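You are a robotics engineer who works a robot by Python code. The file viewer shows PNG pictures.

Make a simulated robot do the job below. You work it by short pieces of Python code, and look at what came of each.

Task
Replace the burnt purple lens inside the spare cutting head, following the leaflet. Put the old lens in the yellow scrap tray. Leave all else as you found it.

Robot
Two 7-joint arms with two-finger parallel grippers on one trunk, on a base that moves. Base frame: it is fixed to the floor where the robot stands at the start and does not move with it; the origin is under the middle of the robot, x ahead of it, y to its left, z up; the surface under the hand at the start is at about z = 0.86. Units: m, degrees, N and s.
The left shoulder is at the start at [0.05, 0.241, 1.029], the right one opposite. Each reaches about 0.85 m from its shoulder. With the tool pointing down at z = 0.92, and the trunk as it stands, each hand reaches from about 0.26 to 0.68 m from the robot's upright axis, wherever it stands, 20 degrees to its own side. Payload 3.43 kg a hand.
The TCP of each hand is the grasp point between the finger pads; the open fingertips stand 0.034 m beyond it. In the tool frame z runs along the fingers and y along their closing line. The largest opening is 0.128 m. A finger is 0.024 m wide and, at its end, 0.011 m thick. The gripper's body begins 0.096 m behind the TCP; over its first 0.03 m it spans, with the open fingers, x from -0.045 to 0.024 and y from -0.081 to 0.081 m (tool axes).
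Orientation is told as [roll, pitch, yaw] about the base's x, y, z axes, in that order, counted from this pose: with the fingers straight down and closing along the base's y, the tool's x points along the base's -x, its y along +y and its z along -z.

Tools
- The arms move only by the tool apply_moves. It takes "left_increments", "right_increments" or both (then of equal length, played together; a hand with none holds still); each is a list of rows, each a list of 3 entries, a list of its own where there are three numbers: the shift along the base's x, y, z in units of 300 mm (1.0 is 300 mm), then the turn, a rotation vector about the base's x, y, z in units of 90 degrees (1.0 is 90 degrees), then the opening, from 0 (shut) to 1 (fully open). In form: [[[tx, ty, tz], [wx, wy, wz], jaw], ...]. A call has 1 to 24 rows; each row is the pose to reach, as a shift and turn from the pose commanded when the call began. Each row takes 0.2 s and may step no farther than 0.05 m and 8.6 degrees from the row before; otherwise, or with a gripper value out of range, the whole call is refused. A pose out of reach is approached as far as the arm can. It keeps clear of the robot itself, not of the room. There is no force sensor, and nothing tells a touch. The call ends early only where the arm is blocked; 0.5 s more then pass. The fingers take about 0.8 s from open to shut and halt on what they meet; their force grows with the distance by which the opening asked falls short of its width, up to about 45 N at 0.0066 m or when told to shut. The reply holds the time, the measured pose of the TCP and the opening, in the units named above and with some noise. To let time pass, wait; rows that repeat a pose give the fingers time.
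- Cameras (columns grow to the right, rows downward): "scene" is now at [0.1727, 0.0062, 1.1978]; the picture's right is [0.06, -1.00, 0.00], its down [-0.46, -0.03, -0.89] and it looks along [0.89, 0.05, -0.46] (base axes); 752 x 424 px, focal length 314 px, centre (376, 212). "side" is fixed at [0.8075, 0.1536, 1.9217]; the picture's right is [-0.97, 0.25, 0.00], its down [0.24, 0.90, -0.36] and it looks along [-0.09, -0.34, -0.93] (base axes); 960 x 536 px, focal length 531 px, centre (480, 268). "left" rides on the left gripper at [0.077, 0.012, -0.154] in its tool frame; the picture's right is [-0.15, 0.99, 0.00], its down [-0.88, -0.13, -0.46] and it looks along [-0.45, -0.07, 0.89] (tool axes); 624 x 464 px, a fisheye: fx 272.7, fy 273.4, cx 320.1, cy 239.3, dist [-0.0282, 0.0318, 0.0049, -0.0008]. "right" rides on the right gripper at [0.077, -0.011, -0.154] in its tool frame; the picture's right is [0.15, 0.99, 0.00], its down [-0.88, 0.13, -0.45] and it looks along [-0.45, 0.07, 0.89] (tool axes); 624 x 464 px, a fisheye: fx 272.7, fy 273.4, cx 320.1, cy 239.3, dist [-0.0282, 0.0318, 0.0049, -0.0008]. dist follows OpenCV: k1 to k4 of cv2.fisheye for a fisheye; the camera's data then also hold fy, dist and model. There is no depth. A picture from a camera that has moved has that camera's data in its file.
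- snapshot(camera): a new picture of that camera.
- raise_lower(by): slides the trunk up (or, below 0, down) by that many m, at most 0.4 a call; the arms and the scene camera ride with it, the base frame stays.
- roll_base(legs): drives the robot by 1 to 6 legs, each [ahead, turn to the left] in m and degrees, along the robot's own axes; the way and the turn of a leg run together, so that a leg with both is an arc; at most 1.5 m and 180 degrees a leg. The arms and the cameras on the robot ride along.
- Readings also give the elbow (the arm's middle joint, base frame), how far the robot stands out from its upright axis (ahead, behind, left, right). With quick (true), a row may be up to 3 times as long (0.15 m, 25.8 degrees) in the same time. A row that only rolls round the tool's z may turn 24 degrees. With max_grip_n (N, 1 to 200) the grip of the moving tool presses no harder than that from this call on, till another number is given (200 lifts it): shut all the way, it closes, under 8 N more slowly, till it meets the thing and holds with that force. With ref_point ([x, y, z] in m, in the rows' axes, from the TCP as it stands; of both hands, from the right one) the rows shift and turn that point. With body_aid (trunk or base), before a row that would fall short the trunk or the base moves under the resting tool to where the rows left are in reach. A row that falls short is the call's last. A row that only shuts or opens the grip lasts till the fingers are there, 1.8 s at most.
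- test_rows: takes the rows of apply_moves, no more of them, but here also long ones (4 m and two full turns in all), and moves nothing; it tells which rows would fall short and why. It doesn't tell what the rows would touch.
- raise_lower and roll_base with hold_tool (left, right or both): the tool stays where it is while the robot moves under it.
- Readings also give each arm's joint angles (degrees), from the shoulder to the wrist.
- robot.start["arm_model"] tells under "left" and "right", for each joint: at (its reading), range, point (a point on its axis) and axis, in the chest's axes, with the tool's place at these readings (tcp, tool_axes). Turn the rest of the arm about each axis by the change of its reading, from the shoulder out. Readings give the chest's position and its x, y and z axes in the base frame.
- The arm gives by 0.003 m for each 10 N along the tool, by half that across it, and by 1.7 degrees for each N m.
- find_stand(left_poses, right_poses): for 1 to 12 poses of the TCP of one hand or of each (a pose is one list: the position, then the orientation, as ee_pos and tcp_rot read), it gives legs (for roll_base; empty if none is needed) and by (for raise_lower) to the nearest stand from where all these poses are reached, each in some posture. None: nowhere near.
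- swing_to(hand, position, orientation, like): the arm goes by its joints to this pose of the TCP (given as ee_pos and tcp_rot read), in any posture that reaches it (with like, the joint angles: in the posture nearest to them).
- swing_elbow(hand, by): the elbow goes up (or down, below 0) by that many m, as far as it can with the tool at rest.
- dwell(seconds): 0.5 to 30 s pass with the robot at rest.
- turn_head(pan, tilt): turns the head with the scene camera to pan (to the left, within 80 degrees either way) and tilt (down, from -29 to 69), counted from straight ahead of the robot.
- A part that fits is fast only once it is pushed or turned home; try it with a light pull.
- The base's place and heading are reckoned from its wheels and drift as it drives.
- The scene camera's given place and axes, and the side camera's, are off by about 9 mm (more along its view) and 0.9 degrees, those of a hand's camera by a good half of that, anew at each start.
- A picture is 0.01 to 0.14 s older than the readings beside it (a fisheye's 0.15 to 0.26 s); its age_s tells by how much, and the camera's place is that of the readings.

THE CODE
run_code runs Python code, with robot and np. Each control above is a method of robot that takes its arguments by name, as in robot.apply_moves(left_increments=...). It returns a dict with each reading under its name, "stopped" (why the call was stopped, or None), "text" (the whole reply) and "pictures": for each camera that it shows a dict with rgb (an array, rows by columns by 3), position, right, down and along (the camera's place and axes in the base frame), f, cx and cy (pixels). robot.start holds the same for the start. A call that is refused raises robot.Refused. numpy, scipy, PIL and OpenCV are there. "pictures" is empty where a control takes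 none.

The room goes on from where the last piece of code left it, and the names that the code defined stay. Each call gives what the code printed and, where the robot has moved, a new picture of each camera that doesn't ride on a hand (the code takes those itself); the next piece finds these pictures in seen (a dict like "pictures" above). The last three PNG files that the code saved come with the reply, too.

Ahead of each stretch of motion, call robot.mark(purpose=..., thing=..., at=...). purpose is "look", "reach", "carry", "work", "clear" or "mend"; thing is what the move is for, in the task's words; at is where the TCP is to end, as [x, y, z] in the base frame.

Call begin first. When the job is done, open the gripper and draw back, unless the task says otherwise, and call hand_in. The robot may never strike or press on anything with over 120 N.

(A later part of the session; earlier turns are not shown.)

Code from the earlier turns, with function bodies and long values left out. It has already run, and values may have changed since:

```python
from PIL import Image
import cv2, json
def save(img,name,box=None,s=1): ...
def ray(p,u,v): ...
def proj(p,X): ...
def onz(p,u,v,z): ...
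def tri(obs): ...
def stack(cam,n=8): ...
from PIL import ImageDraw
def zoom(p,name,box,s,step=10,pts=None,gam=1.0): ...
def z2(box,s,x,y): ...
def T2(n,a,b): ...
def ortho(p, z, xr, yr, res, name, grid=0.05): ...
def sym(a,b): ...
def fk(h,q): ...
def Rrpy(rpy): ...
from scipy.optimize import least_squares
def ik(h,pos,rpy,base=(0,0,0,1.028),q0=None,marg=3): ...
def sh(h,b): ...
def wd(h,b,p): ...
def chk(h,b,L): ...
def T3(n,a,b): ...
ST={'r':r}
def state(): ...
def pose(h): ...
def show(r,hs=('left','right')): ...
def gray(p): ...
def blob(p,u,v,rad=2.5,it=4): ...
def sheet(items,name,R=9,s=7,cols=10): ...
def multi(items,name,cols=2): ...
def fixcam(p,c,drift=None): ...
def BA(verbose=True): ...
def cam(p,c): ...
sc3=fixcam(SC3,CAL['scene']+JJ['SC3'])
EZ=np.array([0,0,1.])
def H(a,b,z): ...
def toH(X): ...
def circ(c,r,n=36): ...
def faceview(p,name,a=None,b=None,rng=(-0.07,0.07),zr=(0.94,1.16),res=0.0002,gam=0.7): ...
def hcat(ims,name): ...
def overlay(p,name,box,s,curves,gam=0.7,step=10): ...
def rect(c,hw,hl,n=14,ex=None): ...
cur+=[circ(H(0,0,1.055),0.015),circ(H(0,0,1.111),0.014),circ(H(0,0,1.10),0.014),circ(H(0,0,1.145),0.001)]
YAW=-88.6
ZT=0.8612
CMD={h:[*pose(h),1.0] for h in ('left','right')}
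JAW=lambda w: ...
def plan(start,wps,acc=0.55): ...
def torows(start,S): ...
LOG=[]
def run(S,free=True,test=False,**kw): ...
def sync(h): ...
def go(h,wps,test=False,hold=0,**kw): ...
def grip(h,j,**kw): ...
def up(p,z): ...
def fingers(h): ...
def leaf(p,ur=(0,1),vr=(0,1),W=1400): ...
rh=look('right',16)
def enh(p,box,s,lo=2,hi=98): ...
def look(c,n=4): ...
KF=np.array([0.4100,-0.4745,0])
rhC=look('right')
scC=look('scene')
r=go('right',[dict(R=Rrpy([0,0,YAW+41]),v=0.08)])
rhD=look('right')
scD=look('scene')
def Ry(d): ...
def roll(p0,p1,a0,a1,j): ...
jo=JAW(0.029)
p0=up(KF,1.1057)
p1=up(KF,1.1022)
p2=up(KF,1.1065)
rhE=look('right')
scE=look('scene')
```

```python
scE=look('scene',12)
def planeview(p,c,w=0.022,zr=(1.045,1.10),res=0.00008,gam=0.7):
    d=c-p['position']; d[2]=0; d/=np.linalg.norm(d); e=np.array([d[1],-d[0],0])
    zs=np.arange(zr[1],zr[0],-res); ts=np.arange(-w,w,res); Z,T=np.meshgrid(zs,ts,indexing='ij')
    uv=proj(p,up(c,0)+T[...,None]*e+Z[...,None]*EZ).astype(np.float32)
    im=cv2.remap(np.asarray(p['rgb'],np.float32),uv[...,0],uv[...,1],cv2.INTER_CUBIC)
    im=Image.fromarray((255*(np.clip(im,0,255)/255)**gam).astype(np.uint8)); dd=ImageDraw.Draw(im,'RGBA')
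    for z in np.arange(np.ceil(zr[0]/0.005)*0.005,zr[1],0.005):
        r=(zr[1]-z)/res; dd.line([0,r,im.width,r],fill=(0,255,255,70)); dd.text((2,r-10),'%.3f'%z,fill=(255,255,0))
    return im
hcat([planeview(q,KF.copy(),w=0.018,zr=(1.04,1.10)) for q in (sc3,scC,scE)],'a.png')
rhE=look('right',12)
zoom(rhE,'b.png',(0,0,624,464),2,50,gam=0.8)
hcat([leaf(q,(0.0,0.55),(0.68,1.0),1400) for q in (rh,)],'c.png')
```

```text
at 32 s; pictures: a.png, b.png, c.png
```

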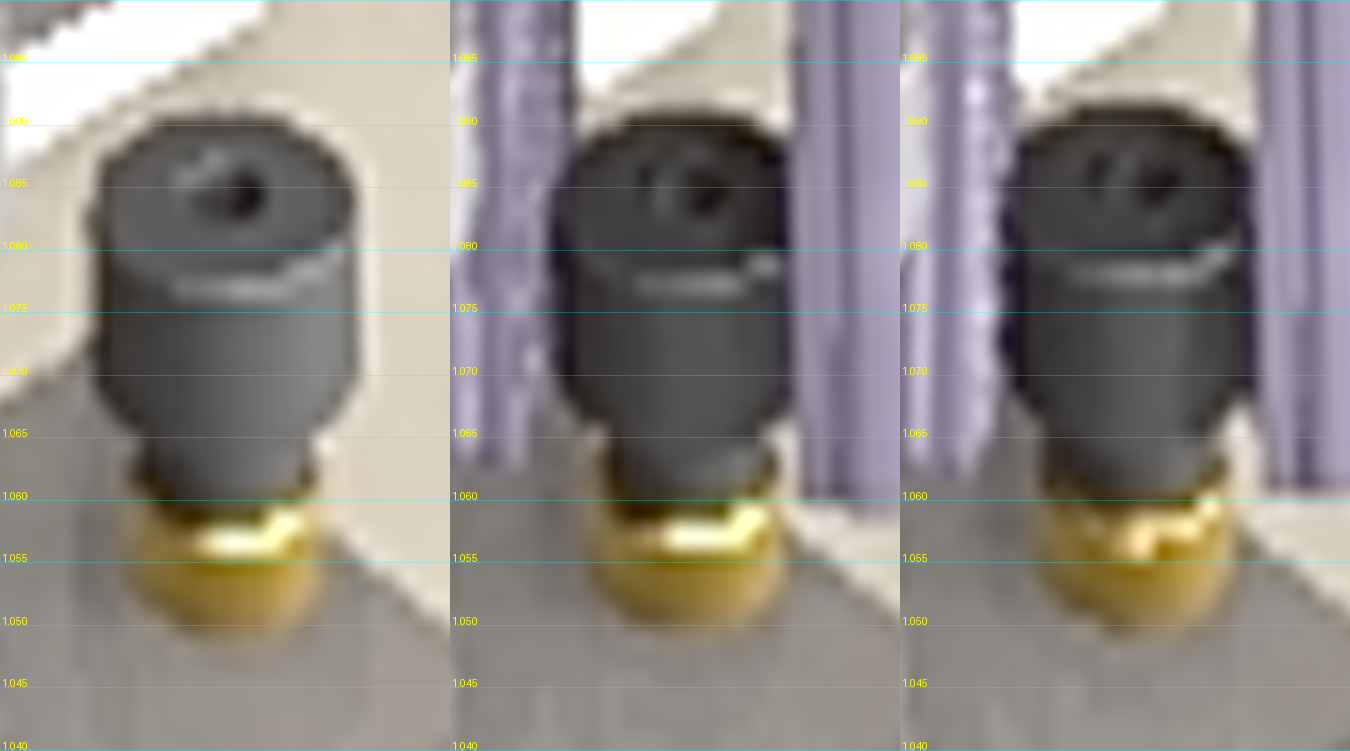

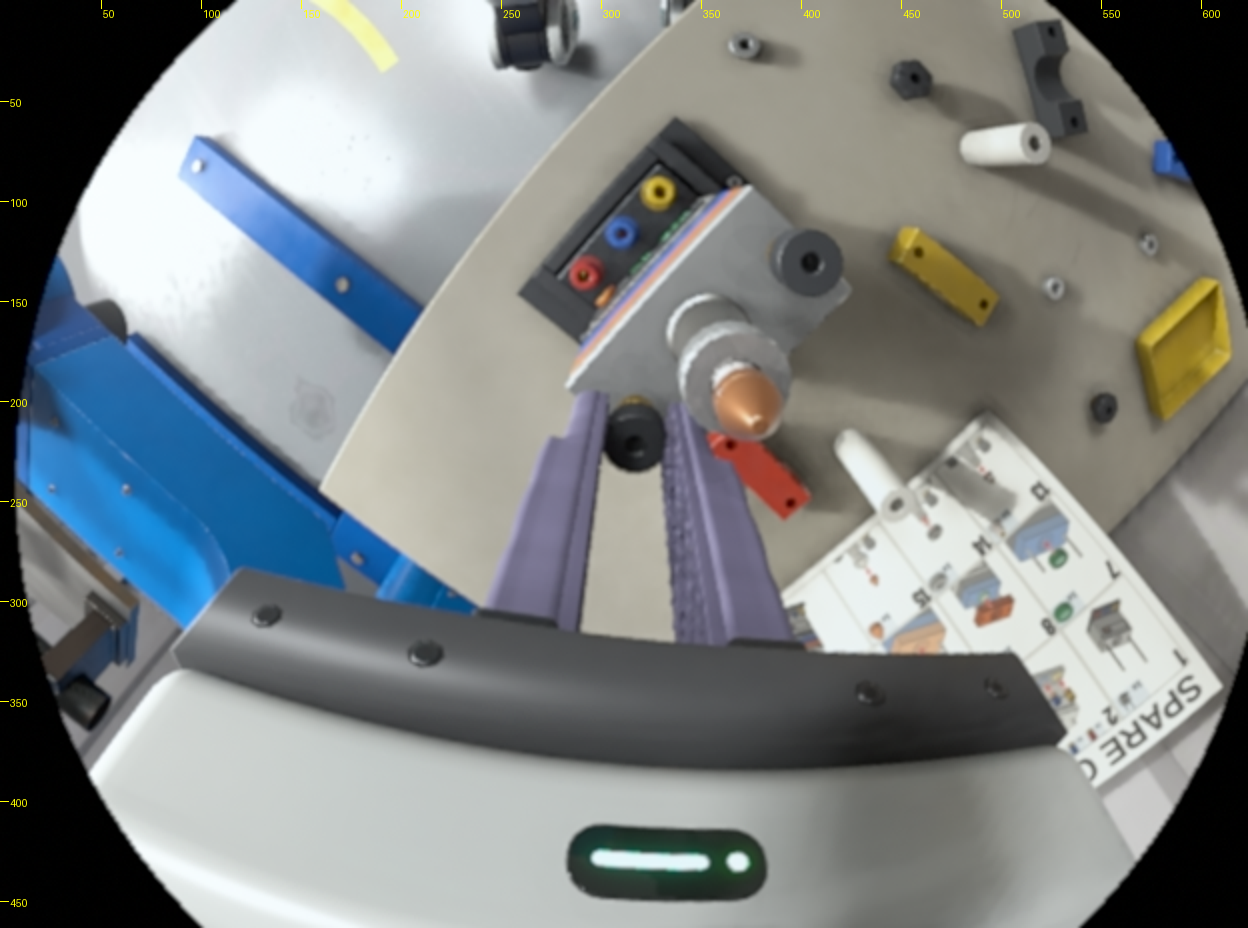

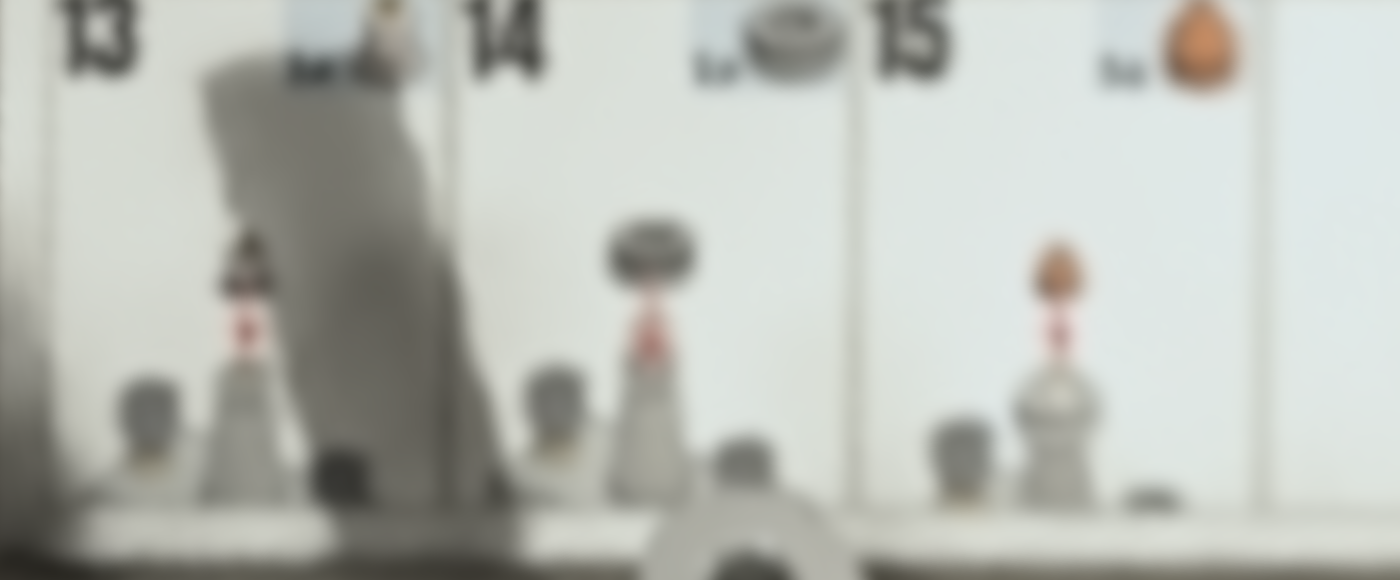

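```python
def stroke(K,zg,lift=0.004,a_from=40,a0=-38,a1=40):
    p0=up(K,pose('right')[0][2]); p1=up(K,zg)
    run({'right':[(p0,Ry(a_from),jo),(p1,Ry(a_from),jo)]+roll(p1,p1,a_from,a0,jo)})
    r=grip('right',0.0); z0=r['right_ee_pos'][2]
    p2=up(K,zg+lift)
    r=run({'right':roll(p1+[0,0,lift/2],p2,a0,a1,0.0)})
    return r['right_ee_pos'][2]-z0
views=[sc3,scE]
for i in range(2):
    dz=stroke(KF,1.103); print('rise',dz)
    views.append(look('scene',8))
    if dz>0.002: break
hcat([planeview(q,KF.copy(),w=0.014,zr=(1.04,1.10)) for q in views],'a.png')
```

```text
t 34.2 right rows 7 pos [ 0.41   -0.4743  1.1022] err mm [ 0.   0.2 -0.8] deg [ 0.1  0.  -0.1] open 0.0291 q [ 118    0 -102   62  -59   93  -40] 
t 34.7 right rows 1 pos [ 0.4103 -0.4745  1.1021] err mm [ 0.3  0.  -0.9] deg [ 0.1 -0.1 -0.1] open 0.0205 q [ 118    0 -102   62  -59   93  -40] 
Traceback (most recent call last):
  File "code31", line 11, in <module>
    dz=stroke(KF,1.103); print('rise',dz)
  File "code31", line 7, in stroke
    r=run({'right':roll(p1+[0,0,lift/2],p2,a0,a1,0.0)})
  File "code19", line 45, in run
    r=robot.apply_moves(**{h+'_increments':torows(CMD[h],s[i:i+24]) for h,s in S.items()},**kw)
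Refused: row 1 steps farther than a row can; nothing moved
at 35 s; pictures: scene, side
```

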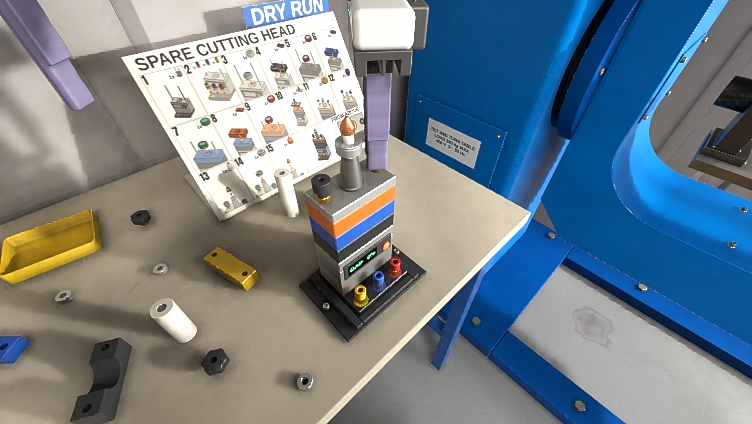

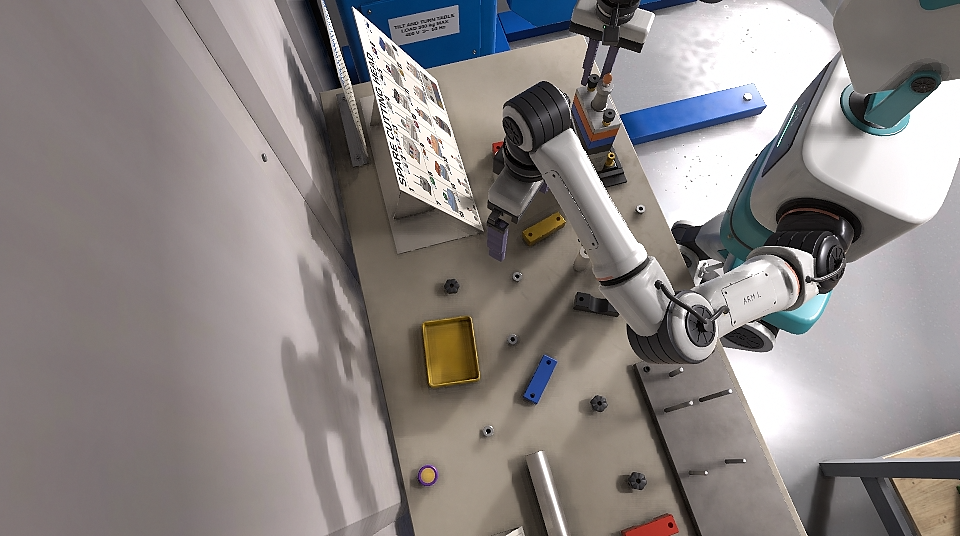

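```python
def turn(K,z,a0,a1):
    p2=up(K,z)
    return run({'right':[(p2,Ry(a0),0.0)]+roll(p2,p2,a0,a1,0.0)})
def stroke(K,zg,lift=0.004,a_from=40,a0=-38,a1=40):
    p0=up(K,pose('right')[0][2]); p1=up(K,zg)
    run({'right':[(p0,Ry(a_from),jo),(p1,Ry(a_from),jo)]+roll(p1,p1,a_from,a0,jo)})
    r=grip('right',0.0); z0=r['right_ee_pos'][2]
    r=turn(K,zg+lift,a0,a1)
    return r['right_ee_pos'][2]-z0
r=turn(KF,1.1065,-38,40); views=[sc3,scE,look('scene',8)]
if r['right_ee_pos'][2]<1.1045:
    print('rise',stroke(KF,1.103)); views.append(look('scene',8))
hcat([planeview(q,KF.copy(),w=0.014,zr=(1.04,1.10)) for q in views],'a.png')
```

```text
t 36.3 right rows 6 pos [ 0.4101 -0.4744  1.1025] err mm [ 0.1  0.1 -4. ] deg [-0.2  0.2  0.2] open 0.0204 q [ 113    1  -94   62  -68   98 -116] 
t 38.1 right rows 7 pos [ 0.4098 -0.4738  1.1024] err mm [-0.2  0.7 -0.6] deg [-0.2  0.4 -0.2] open 0.0294 q [ 118    0 -102   62  -60   94  -39] 
t 39.1 right rows 1 pos [ 0.4104 -0.4743  1.1023] err mm [ 0.4  0.2 -0.7] deg [-0.3  0.2 -0.3] open 0.0205 q [ 118    0 -102   62  -60   94  -39] 
t 40.7 right rows 6 pos [ 0.4101 -0.4743  1.1026] err mm [ 0.1  0.2 -4.4] deg [-0.4  0.2  0.2] open 0.0205 q [ 114    1  -94   62  -68   98 -116] 
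rise 0.00029999999999996696
at 41 s; pictures: scene, side, a.png
```

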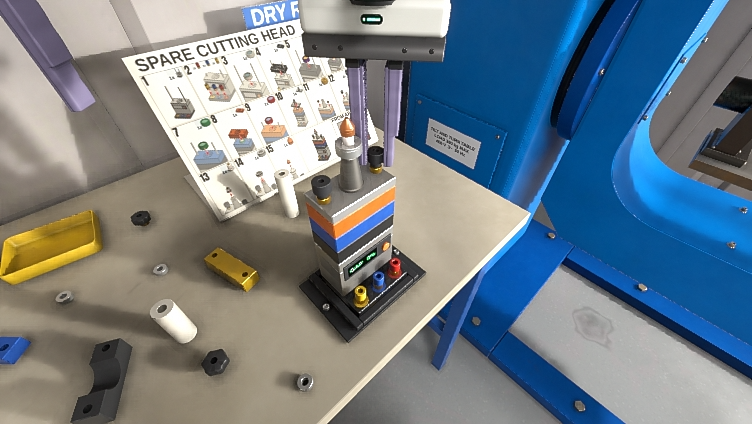

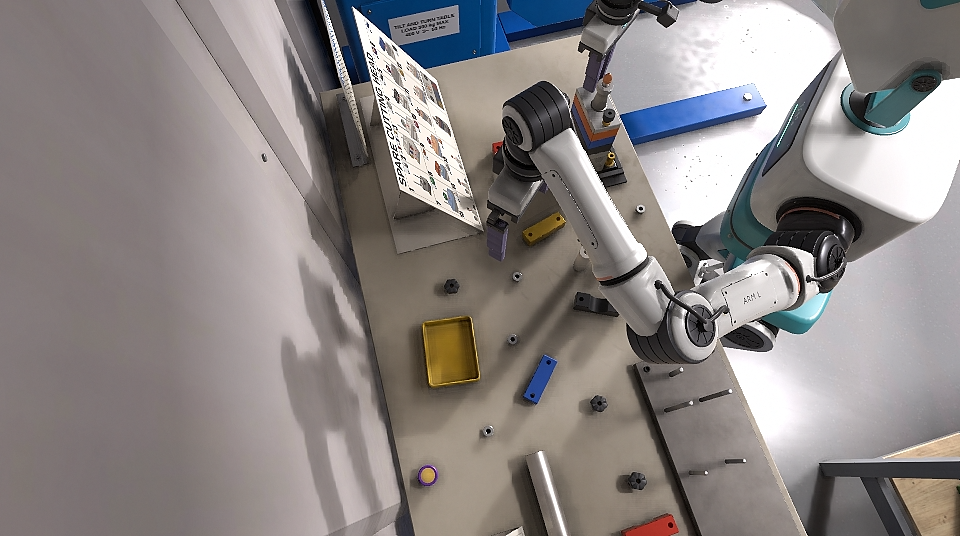

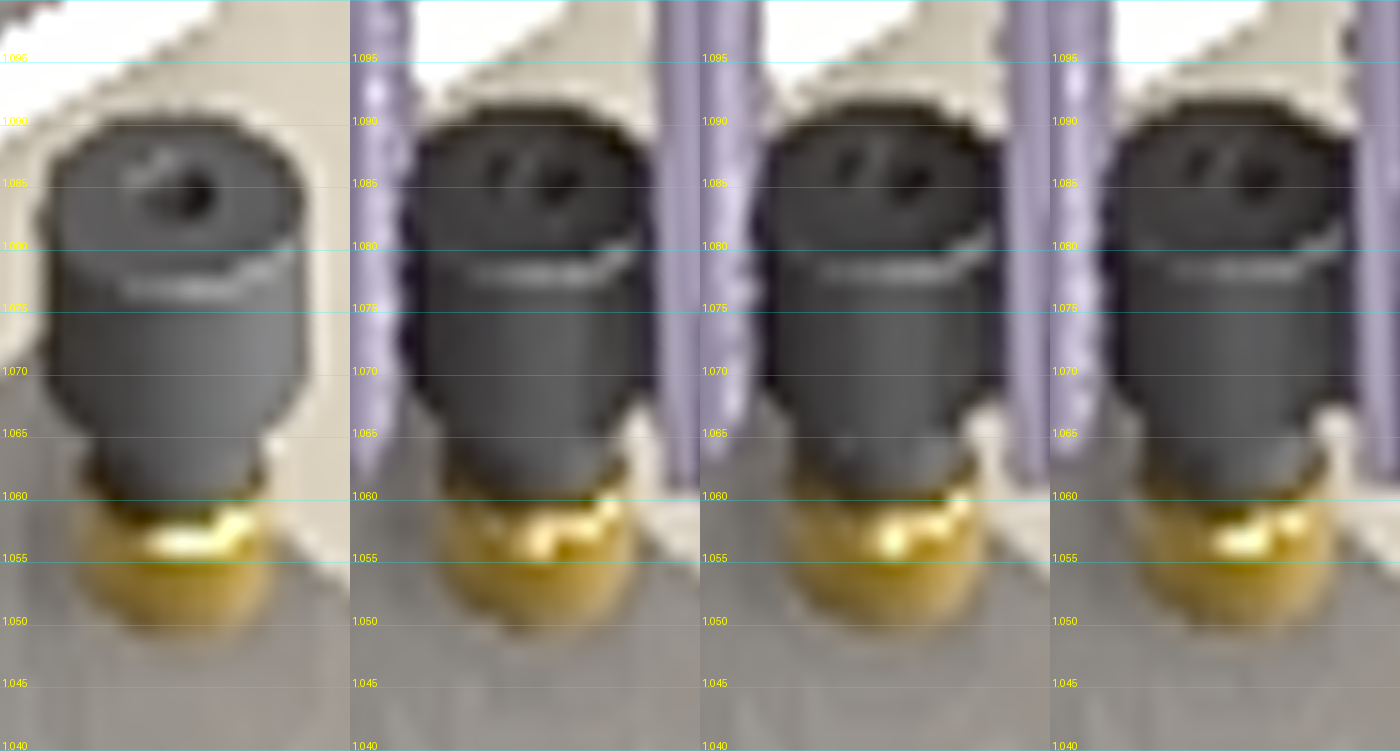

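```python
import matplotlib; matplotlib.use('Agg'); import matplotlib.pyplot as plt
from scipy.ndimage import map_coordinates
rhF=look('right',12)
fig,ax=plt.subplots(2,1,figsize=(12,9))
for lab,p in (('1st',rhC),('2nd',rhE),('4th',rhF)):
    a=np.asarray(p['rgb'],float); v=np.arange(188,245,0.1)
    pr=np.mean([[map_coordinates(a[...,c],[v,316.3+d+0*v],order=3) for c in range(3)] for d in (-1.5,0,1.5)],0)
    ax[0].plot(v,pr.mean(0)/pr.mean(0)[-20:].mean(),label=lab); ax[1].plot(v,(pr[0]-pr[2])/pr.mean(0),label=lab)
for x in ax: x.legend(); x.grid()
plt.tight_layout(); plt.savefig('a.png'); plt.close()
hcat([enh(q,(295,190,340,240),10,1,70) for q in (rhC,rhE,rhF)],'b.png')
```

```text
Traceback (most recent call last):
  File "code33", line 2, in <module>
    import matplotlib; matplotlib.use('Agg'); import matplotlib.pyplot as plt
    ^^^^^^^^^^^^^^^^^
ModuleNotFoundError: No module named 'matplotlib'
at 41 s; pictures: none, as the robot has not moved
```

```python
from scipy.ndimage import map_coordinates
rhF=look('right',12)
for lab,p in (('1st',rhC),('1st pulled',None),('2nd',rhE),('4th',rhF)):
    if p is None: continue
    a=np.asarray(p['rgb'],float); v=np.arange(190,245,0.05)
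    pr=np.mean([[map_coordinates(a[...,c],[v,316.3+d+0*v],order=3) for c in range(3)] for d in (-1.5,0,1.5)],0)
    g=pr.mean(0); y=(pr[0]-pr[2])/g; dg=np.gradient(g); 
    m=(v>228)&(v<240); e_knob=(v[m]*dg[m].clip(0)**2).sum()/(dg[m].clip(0)**2).sum()
    m=(v>192)&(v<208); w=(y[m]-np.median(y[v<194])).clip(0); c=(v[m]*w**2).sum()/(w**2).sum()
    print(lab,'knob far edge %.2f washer centroid %.2f washer sum %.2f'%(e_knob,c,w.sum()*0.05),np.round(y[(v>194)&(v<207)][::20],2))
hcat([enh(q,(295,190,340,240),10,1,70) for q in (rhC,rhE,rhF)],'b.png')
```

```text
1st knob far edge 235.84 washer centroid 199.42 washer sum 3.12 [-0.03 -0.01  0.07  0.25  0.53  0.66  0.58  0.48  0.28  0.02 -0.08 -0.09
 -0.09]
2nd knob far edge 235.87 washer centroid 199.49 washer sum 3.10 [-0.03 -0.    0.07  0.24  0.51  0.64  0.58  0.49  0.29  0.03 -0.07 -0.09
 -0.09]
4th knob far edge 235.92 washer centroid 199.53 washer sum 3.62 [-0.03 -0.    0.08  0.29  0.62  0.7   0.59  0.55  0.43  0.09 -0.07 -0.1
 -0.09]
at 41 s; pictures: b.png
```

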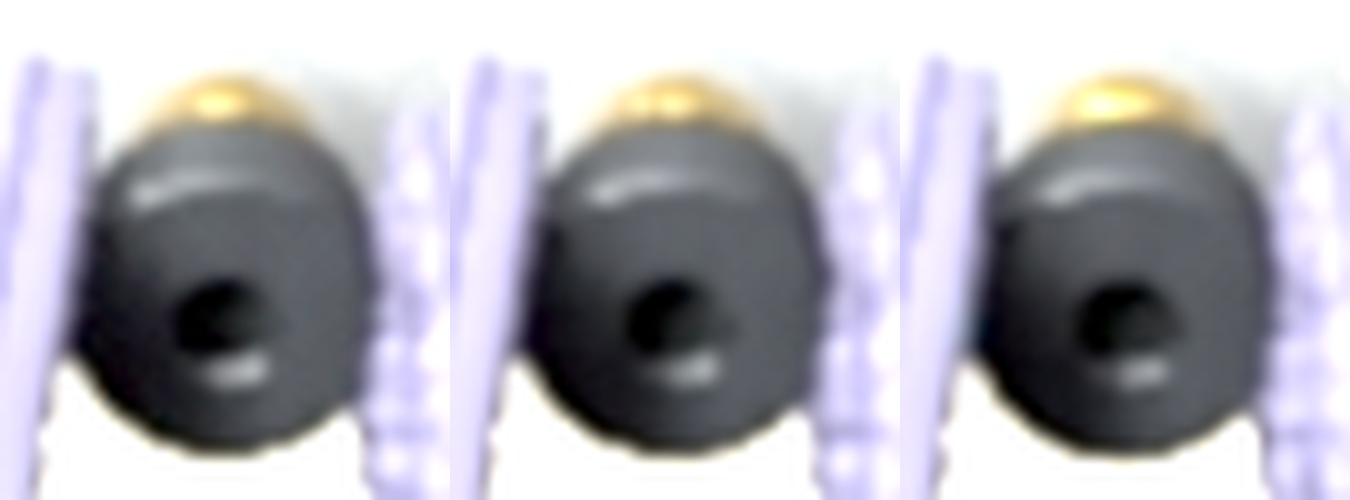

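```python
from scipy.ndimage import gaussian_filter
def reg(a,b,box,mask=None,init=(0,0)):
    A=gaussian_filter(gray(a),0.7); Bb=gaussian_filter(gray(b),0.7)
    ys,xs=np.mgrid[box[1]:box[3]:0.5,box[0]:box[2]:0.5]
    if mask is not None: m=mask(xs,ys); xs,ys=xs[m],ys[m]
    xs,ys=xs.ravel(),ys.ravel(); ra=map_coordinates(A,[ys,xs],order=3)
    f=lambda x: map_coordinates(Bb,[ys+x[1],xs+x[0]],order=3)*x[2]+x[3]-ra
    s=least_squares(f,[*init,1,0],diff_step=None,x_scale=[1,1,.1,10]); return s.x[:2]
V2,V3,V4=views[1:4]
for lab,q in (('start',sc3),('1st',scC),('3rd',V3),('4th',V4)):
    k=reg(V2,q,(370,143,381,156)); w=reg(V2,q,(369,170,382,176)); c=reg(V2,q,(338,183,364,195)); n=reg(V2,q,(308,172,332,190)); e=reg(V2,q,(383,170,397,184))
    print(lab,'knob',k,'washer',w,'cone',c,'near knob',n,'corner',e)
for lab,q in (('1st',rhC),('4th',rhF)):
    print(lab,'knob',reg(rhE,q,(308,205,326,238)),'washer',reg(rhE,q,(309,194,324,200)),'finger',reg(rhE,q,(280,190,302,222)))
for x in LOG: print(x['t'],x['right_ee_pos'],x['right_opening'],x['right_joint angles'],x['chest position'])
```

```text
start knob [-0.7676  0.8008] washer [-0.4269  0.4761] cone [-0.9218  0.4777] near knob [-0.9501  0.4908] corner [-0.6151  0.6599]
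1st knob [ 0.3396 -0.0994] washer [ 0.0963 -0.3845] cone [-0.0347 -0.3503] near knob [ 0.0605 -0.405 ] corner [ 0.129  -0.3008]
3rd knob [0.107  0.0406] washer [-0.0201  0.1109] cone [0.0279 0.0751] near knob [0.1136 0.1001] corner [-0.0642  0.1322]
4th knob [0.0418 0.0547] washer [-0.0098  0.321 ] cone [-0.0883  0.2209] near knob [-0.0123  0.2532] corner [-0.0649  0.3021]
1st knob [-0.0485 -0.0784] washer [-0.0411 -0.1174] finger [ 0.05   -0.0265]
4th knob [-0.1599  0.1165] washer [-0.0784 -0.7307] finger [ 0.1436 -0.1115]
15.6 [0.4094, -0.4746, 1.1365] 0.04 [118.2, -0.3, -96.4, 58.2, -62.5, 99.2, -77.9] [0.0496, -0.1401, 1.1697]
16.6 [0.4081, -0.4746, 1.1038] 0.04 [116.0, 0.4, -99.0, 61.9, -63.0, 95.4, -76.6] [0.0503, -0.1396, 1.1701]
17.9 [0.4099, -0.4755, 1.1044] 0.0207 [116.1, 0.4, -98.9, 61.7, -63.0, 95.5, -76.7] [0.0502, -0.1396, 1.1701]
18.7 [0.4102, -0.4756, 1.1044] 0.0207 [116.2, 0.4, -98.8, 61.8, -63.0, 95.6, -76.7] [0.0506, -0.1395, 1.1696]
19.5 [0.4105, -0.4752, 1.1099] 0.0209 [116.5, 0.1, -98.5, 60.9, -62.8, 96.2, -77.0] [0.0508, -0.1395, 1.1698]
22.2 [0.4107, -0.4741, 1.1009] 0.0297 [117.5, 0.2, -101.9, 62.1, -60.2, 93.6, -42.3] [0.0486, -0.1407, 1.1726]
23.0 [0.4109, -0.4748, 1.1027] 0.0204 [117.6, 0.3, -101.8, 62.0, -60.3, 93.6, -42.3] [0.0488, -0.1409, 1.1726]
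25.5 [0.4106, -0.4746, 1.1029] 0.0204 [113.9, 0.9, -94.7, 62.3, -67.2, 97.5, -110.4] [0.0499, -0.1406, 1.1675]
26.0 [0.4107, -0.4747, 1.1029] 0.0204 [113.9, 0.8, -94.6, 62.1, -67.1, 97.7, -110.5] [0.0501, -0.1409, 1.1672]
26.7 [0.4104, -0.474, 1.1049] 0.0203 [114.0, 0.7, -94.4, 61.8, -66.9, 97.9, -110.5] [0.0504, -0.1409, 1.1674]
27.6 [0.4098, -0.4751, 1.1057] 0.0202 [113.7, 0.8, -93.7, 61.6, -67.5, 98.3, -116.4] [0.0504, -0.1409, 1.1674]
30.0 [0.4109, -0.4743, 1.1035] 0.0292 [118.2, -0.3, -103.0, 61.2, -58.9, 93.4, -39.9] [0.0488, -0.1387, 1.1698]
30.8 [0.4099, -0.4748, 1.1022] 0.0205 [118.3, -0.1, -103.0, 61.4, -59.0, 93.3, -39.9] [0.0487, -0.1389, 1.1699]
32.4 [0.4097, -0.4746, 1.1025] 0.0205 [113.9, 0.8, -94.9, 62.2, -67.0, 97.4, -115.6] [0.05, -0.1407, 1.1699]
34.2 [0.41, -0.4743, 1.1022] 0.0291 [118.3, 0.3, -102.5, 61.9, -59.4, 93.3, -39.9] [0.0491, -0.1409, 1.1688]
34.7 [0.4103, -0.4745, 1.1021] 0.0205 [118.3, 0.3, -102.4, 61.9, -59.4, 93.2, -39.8] [0.0492, -0.1411, 1.1688]
36.3 [0.4101, -0.4744, 1.1025] 0.0204 [113.3, 0.9, -93.8, 62.0, -67.9, 98.0, -115.6] [0.0493, -0.1406, 1.1694]
38.1 [0.4098, -0.4738, 1.1024] 0.0294 [117.9, 0.0, -101.9, 61.6, -60.1, 94.0, -39.4] [0.0491, -0.1403, 1.1689]
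39.1 [0.4104, -0.4743, 1.1023] 0.0205 [117.9, 0.1, -101.9, 61.7, -60.2, 93.8, -39.3] [0.0492, -0.1404, 1.1689]
40.7 [0.4101, -0.4743, 1.1026] 0.0205 [113.6, 0.8, -94.3, 62.1, -67.5, 97.8, -115.6] [0.0495, -0.1408, 1.1696]
at 41 s; pictures: none, as the robot has not moved
```

```python
def roll4(p,a0,a1,j):
    return [(p,Ry(a0+(a1-a0)*x),j) for x in (0.23,0.51,0.79,1.0)]
def stroke(K,zg,lift=0.004,a_from=40,a0=-40,a1=40):
    p1=up(K,zg); p2=up(K,zg+lift); pm=up(K,pose('right')[0][2])
    S=[(pm,Ry(a_from),0.0),(pm,Ry(a_from),jo)]
    S+=[(p1,Ry(a_from+np.sign(a0-a_from)*6),jo)]+roll4(p1,a_from+np.sign(a0-a_from)*6,a0,jo)+[(p1,Ry(a0),0.0)]
    S+=[(p2,Ry(a0+np.sign(a1-a0)*6),0.0)]+roll4(p2,a0+np.sign(a1-a0)*6,a1,0.0)
    return run({'right':S})
def rise(q,ref=None):
    k=reg(V2,q,(370,143,381,156)); c=reg(V2,q,(338,183,364,195)); n=reg(V2,q,(308,172,332,190)); e=reg(V2,q,(383,170,397,184))
    return 0.46-(k[1]-np.mean([c[1],n[1],e[1]]))*1.45
NF=310; zg=1.1032
for i in range(5):
    r=stroke(KF,zg); NF+=80; q=look('scene',6); views.append(q)
    print('   turned',NF,'rise mm %.2f'%rise(q))
    if r['right_ee_pos'][2]>zg+0.0022: break
    zg+=0.0002
hcat([planeview(q,KF.copy(),w=0.014,zr=(1.04,1.10)) for q in (sc3,V4,views[-2],views[-1])],'a.png')
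```

```text
t 44.8 right rows 13 pos [ 0.4097 -0.4744  1.1025] err mm [-0.3  0.1 -4.7] deg [-0.2  0.2 -0. ] open 0.0208 q [ 113    1  -94   62  -68   98 -115] 
   turned 390 rise mm 1.30
t 48.7 right rows 13 pos [ 0.4097 -0.4764  1.1043] err mm [-0.3 -1.9 -3.1] deg [0.1 0.2 0. ] open 0.0202 q [ 114    1  -94   62  -67   98 -116] 
   turned 470 rise mm 1.50
t 52.7 right rows 13 pos [ 0.4097 -0.4761  1.1046] err mm [-0.3 -1.6 -3. ] deg [-0.1  0.1  0.1] open 0.0204 q [ 113    1  -94   62  -68   98 -116] 
   turned 550 rise mm 1.49
t 56.8 right rows 13 pos [ 0.41   -0.4748  1.1041] err mm [ 0.  -0.3 -3.7] deg [-0.4  0.4  0.1] open 0.0210 q [ 113    1  -93   62  -68   99 -115] 
   turned 630 rise mm 1.78
t 60.7 right rows 13 pos [ 0.4102 -0.4751  1.1046] err mm [ 0.2 -0.6 -3.4] deg [-0.   0.5  0.1] open 0.0203 q [ 113    1  -93   61  -69   99 -116] 
   turned 710 rise mm 1.98
at 61 s; pictures: scene, side, a.png
```

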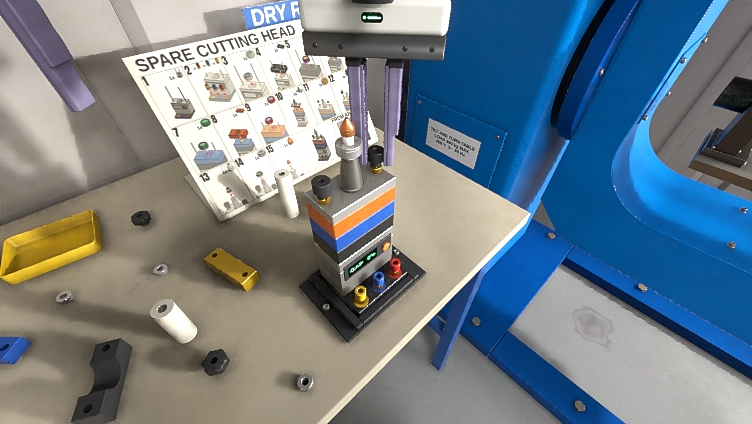

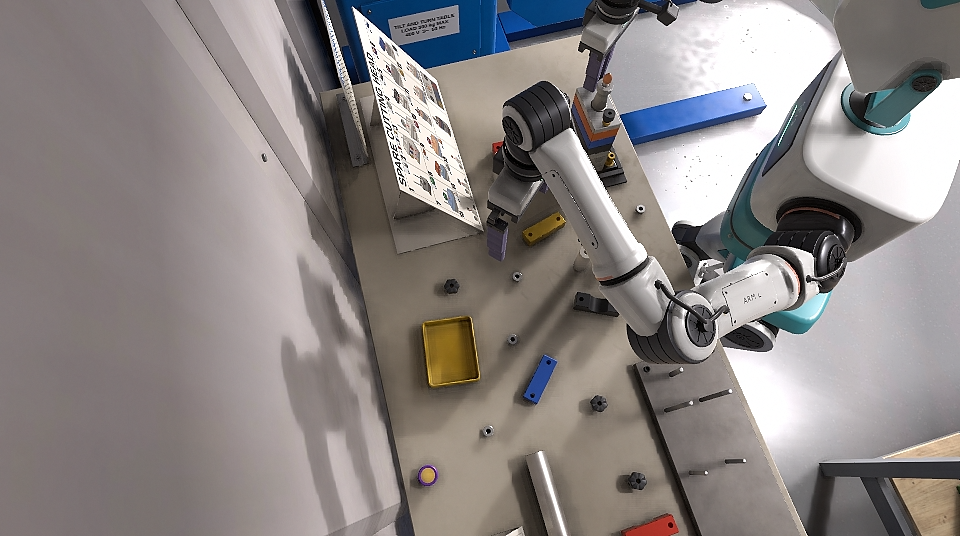

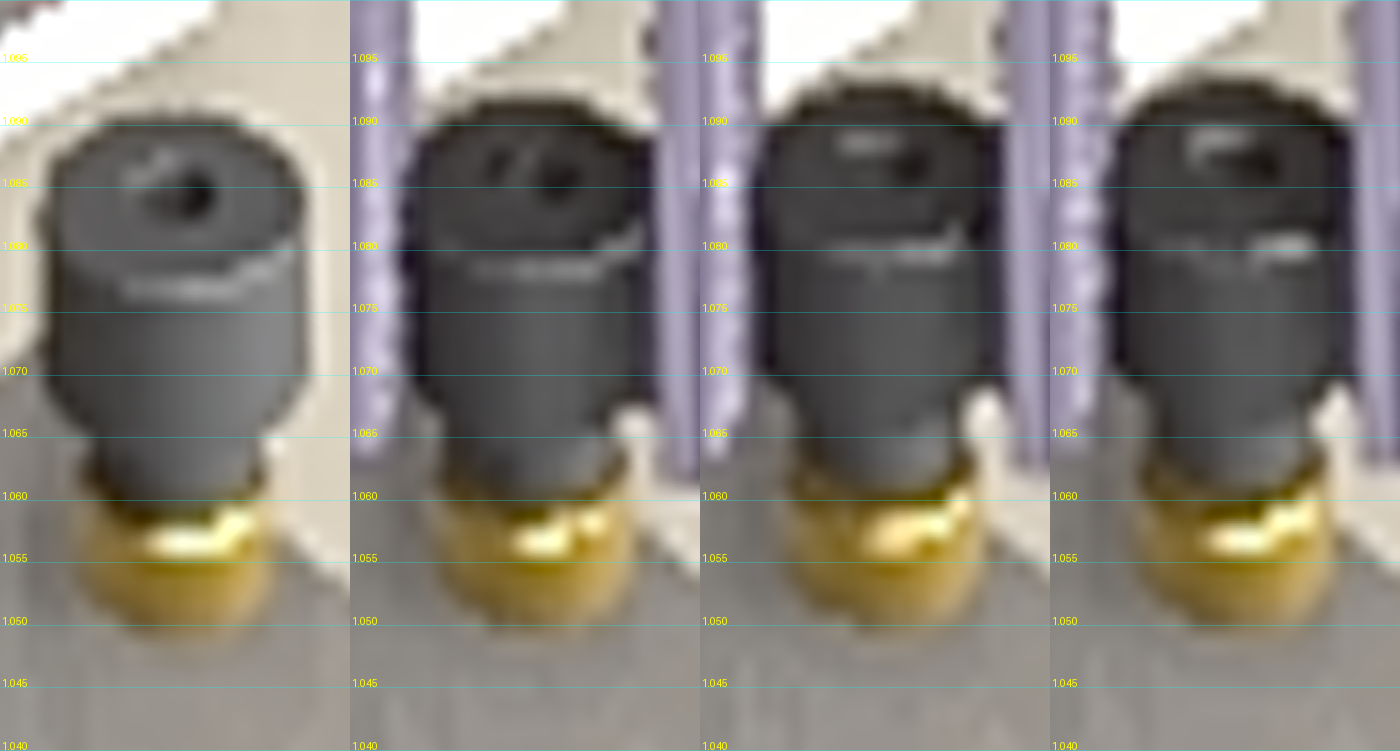

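```python
def rise(q,guess):
    c=reg(V2,q,(338,183,364,195)); n=reg(V2,q,(308,172,332,190)); e=reg(V2,q,(383,170,397,184)); m=np.mean([c,n,e],0)
    k=reg(V2,q,(370,143,381,156),init=(m[0],m[1]-(guess-0.46)/1.45))
    return 0.46-(k[1]-m[1])*1.45
def stroke(K,zg,lift=0.0045,a_from=42,a0=-42,a1=42):
    p1=up(K,zg); p2=up(K,zg+lift); s0=np.sign(a0-a_from)*7; s1=np.sign(a1-a0)*7
    S=[(CMD['right'][0],Ry(a_from),jo)]
    S+=[(p1,Ry(a_from+s0),jo)]+[(p1,Ry(a_from+s0+(a0-a_from-s0)*x),jo) for x in (0.28,0.58,0.86,1.0)]+[(p1,Ry(a0),0.0)]
    S+=[(p2,Ry(a0+s1),0.0)]+[(p2,Ry(a0+s1+(a1-a0-s1)*x),0.0) for x in (0.28,0.58,0.86,1.0)]
    return run({'right':S})
af=40
for i in range(6):
    zg=1.1025+NF/360*0.001
    r=stroke(KF,zg,a_from=af); af=42; NF+=84; q=look('scene',6); views.append(q)
    print('   turned',NF,'rise mm %.2f'%rise(q,NF/360))
    if r['right_ee_pos'][2]>zg+0.0028: break
hcat([planeview(q,KF.copy(),w=0.014,zr=(1.04,1.10)) for q in (sc3,V4,views[-2],views[-1])],'a.png')
```

```text
t 64.7 right rows 12 pos [ 0.4108 -0.4759  1.1053] err mm [ 0.8 -1.4 -3.7] deg [0.1 0.4 0.1] open 0.0204 q [ 114    1  -94   61  -67   98 -118] 
   turned 794 rise mm 2.17
t 68.8 right rows 12 pos [ 0.4105 -0.4754  1.1057] err mm [ 0.5 -0.9 -3.5] deg [-0.2  0.2 -0. ] open 0.0205 q [ 113    1  -94   62  -68   99 -118] 
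   turned 878 rise mm 2.26
t 73.0 right rows 12 pos [ 0.4109 -0.4754  1.1055] err mm [ 0.9 -0.9 -3.9] deg [-0.3  0.4  0.3] open 0.0206 q [ 113    1  -93   62  -68   99 -118] 
   turned 962 rise mm 2.34
t 76.8 right rows 12 pos [ 0.4107 -0.4748  1.1059] err mm [ 0.7 -0.3 -3.8] deg [-0.3  0.4  0.2] open 0.0205 q [ 113    1  -93   62  -69   99 -117] 
   turned 1046 rise mm 2.74
t 81.1 right rows 12 pos [ 0.4092 -0.4745  1.1071] err mm [-0.8  0.  -2.8] deg [-0.1  0.4  0.1] open 0.0205 q [ 112    0  -92   61  -69  100 -118] 
   turned 1130 rise mm 2.69
t 85.1 right rows 12 pos [ 0.4087 -0.4742  1.1071] err mm [-1.3  0.3 -3. ] deg [-0.1  0.5  0.1] open 0.0205 q [ 113    1  -93   62  -69   99 -118] 
   turned 1214 rise mm 2.93
at 85 s; pictures: scene, side, a.png
```

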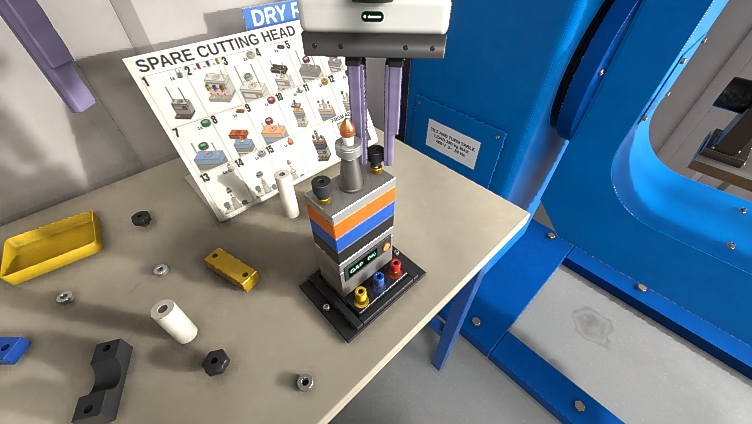

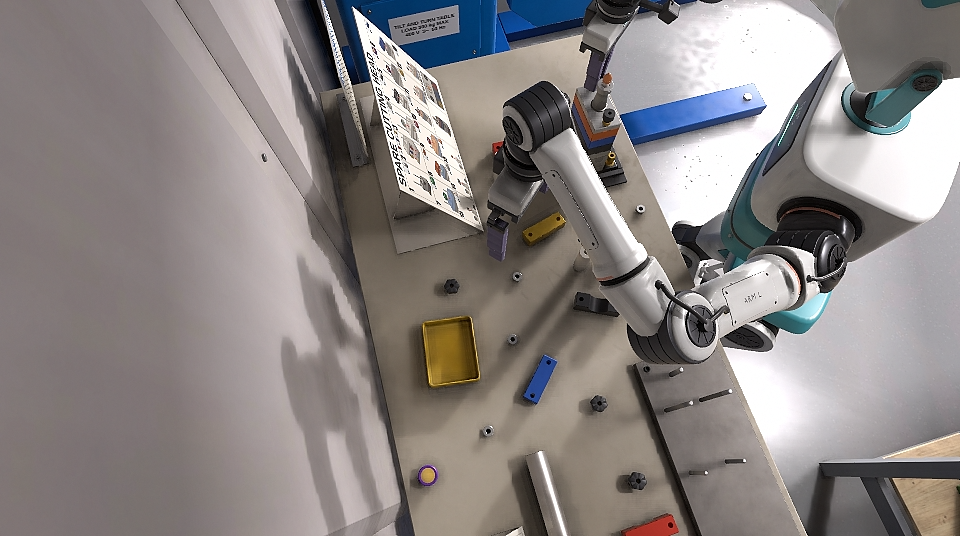

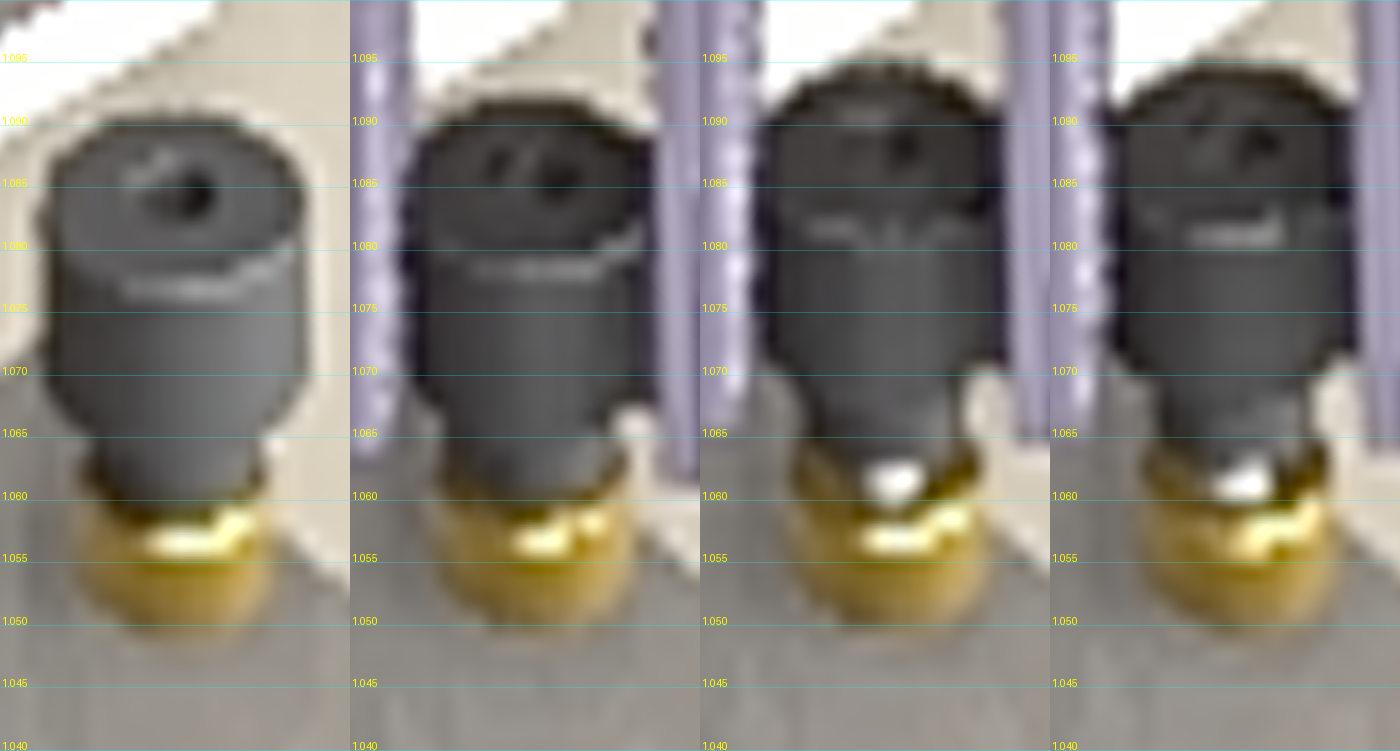

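```python
z0=pose('right')[0][2]
r=go('right',[dict(p=CMD['right'][0]+[0,0,0.0025],v=0.03)])
free=r['right_ee_pos'][2]>z0+0.0017
if not free:
    for i in range(6):
        zg=1.1025+NF/360*0.001
        r=stroke(KF,zg,lift=0.005); NF+=84; q=look('scene',6); views.append(q)
        print('   turned',NF,'rise mm %.2f'%rise(q,NF/360))
        if r['right_ee_pos'][2]>zg+0.0032: break
else: views.append(look('scene',6))
hcat([planeview(q,KF.copy(),w=0.014,zr=(1.04,1.11)) for q in (sc3,V4,views[-2],views[-1])],'a.png')
```

```text
t 85.7 right rows 1 pos [ 0.4088 -0.4742  1.1072] err mm [-1.2  0.3 -5.4] deg [-0.2  0.5  0.1] open 0.0205 q [ 113    1  -93   62  -69   99 -117] 
t 89.7 right rows 12 pos [ 0.4099 -0.4738  1.1061] err mm [-0.1  0.7 -4.8] deg [-0.2  0.5  0.2] open 0.0204 q [ 113    1  -93   61  -68   99 -118] 
   turned 1298 rise mm 3.14
t 93.7 right rows 12 pos [ 0.4099 -0.4738  1.1062] err mm [-0.1  0.7 -4.9] deg [-0.1  0.4  0. ] open 0.0209 q [ 113    1  -92   61  -69   99 -117] 
   turned 1382 rise mm 3.32
t 98.0 right rows 12 pos [ 0.4078 -0.4731  1.1119] err mm [-2.2  1.4  0.6] deg [-0.   0.9 -0.1] open 0.0208 q [ 113    0  -92   60  -69  101 -117] 
   turned 1466 rise mm 8.50
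at 98 s; pictures: scene, side, a.png
```

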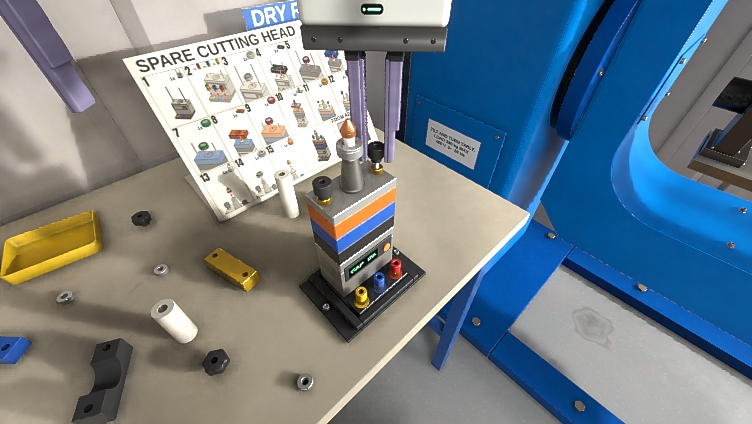

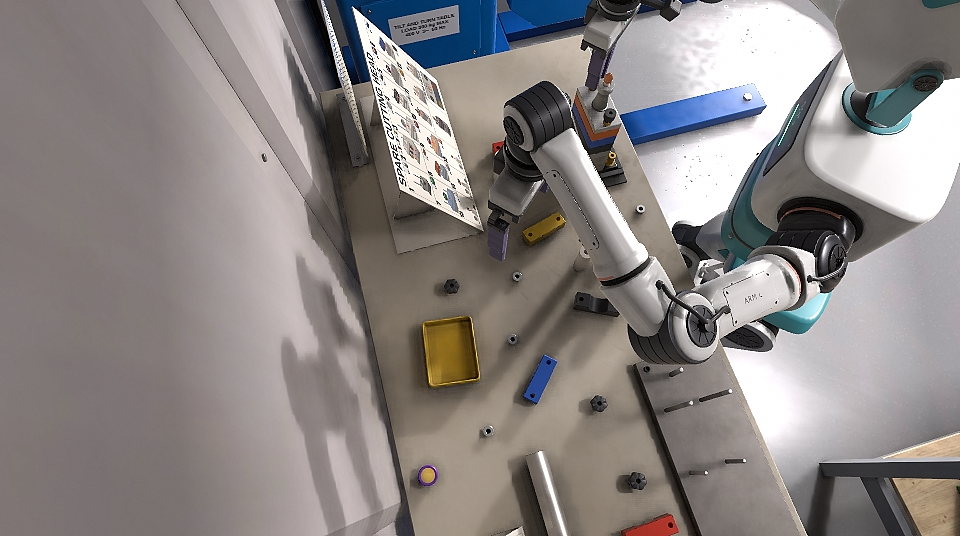

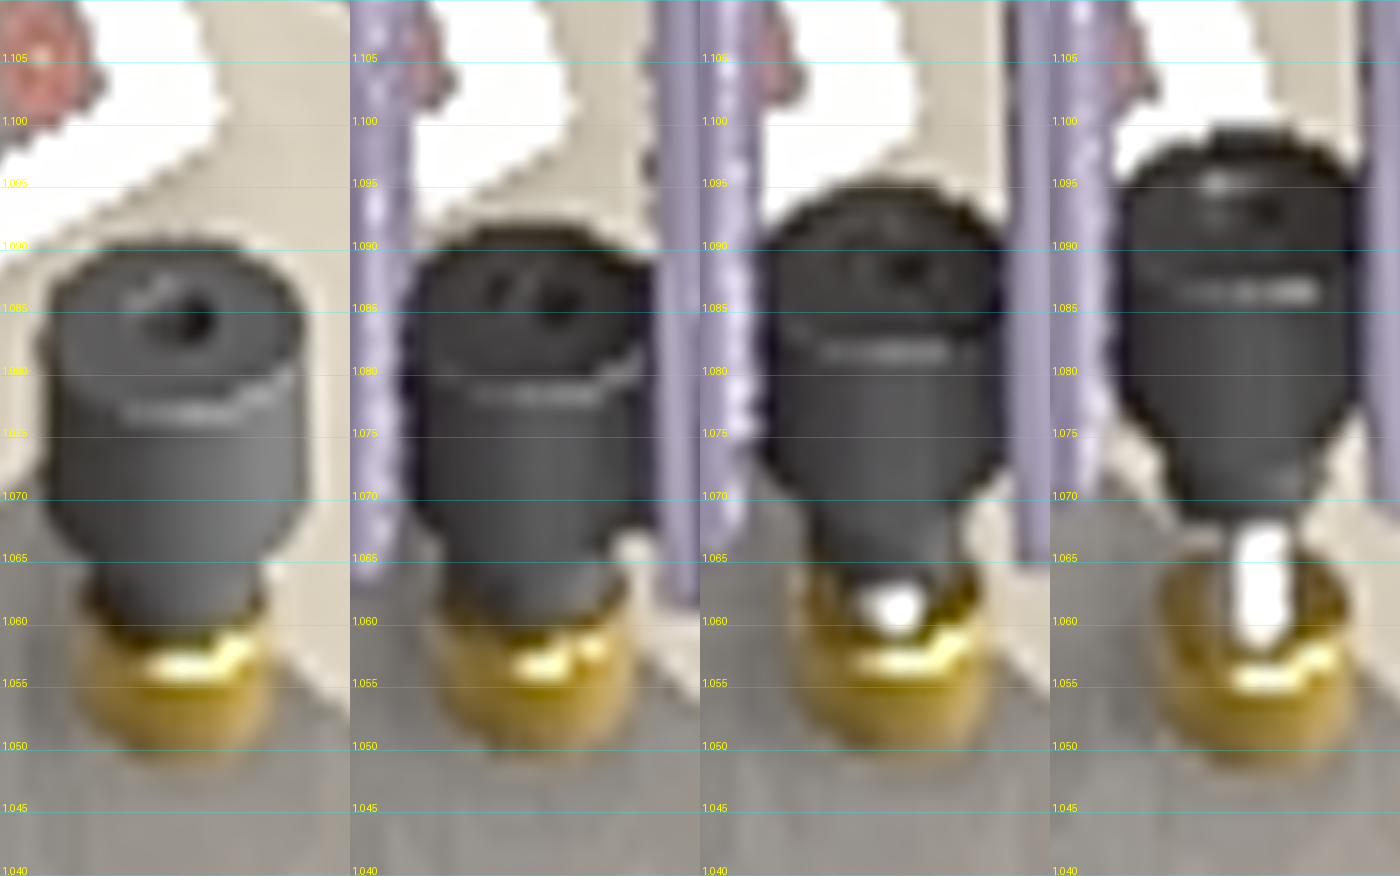

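```python
print(ST['r']['right_tcp_rot'])
OFFK=0.0415
PKF=np.array([0.415,-0.617,0]); ZP=ZT+OFFK
sync('right')
c0=up(KF,CMD['right'][0][2])
robot.mark(purpose="carry", thing="far knob", at=list(up(PKF,ZP)))
W=[dict(p=up(KF,1.146),R=Ry(42),v=0.10,r=0.008),dict(p=[0.412,-0.56,1.13],r=0.05),dict(p=up(PKF,1.02),r=0.06),dict(p=up(PKF,ZP+0.012),r=0.01),dict(p=up(PKF,ZP+0.004),v=0.04)]
go('right',W,test=True)
go('right',W)
rh=look('right'); sc=look('scene')
hcat([overlay(rh,None,(250,130,390,310),5,fingers('right')),overlay(sc,None,(320,130,490,310),5,[circ(up(PKF,ZT),0.0065)])],'a.png')
zoom(sc,'b.png',(340,130,410,200),12,10,gam=0.8)
```

```text
[-0.7, 0.6, -46.7]
every row is in reach
t 100.8 right rows 12 pos [ 0.4175 -0.6174  0.9065] err mm [ 2.5 -0.4 -0.2] deg [-0.4 -0.7 -0.1] open 0.0208 q [  92    6 -101   48  -82   82 -137]
at 101 s; pictures: scene, side, a.png, b.png
```

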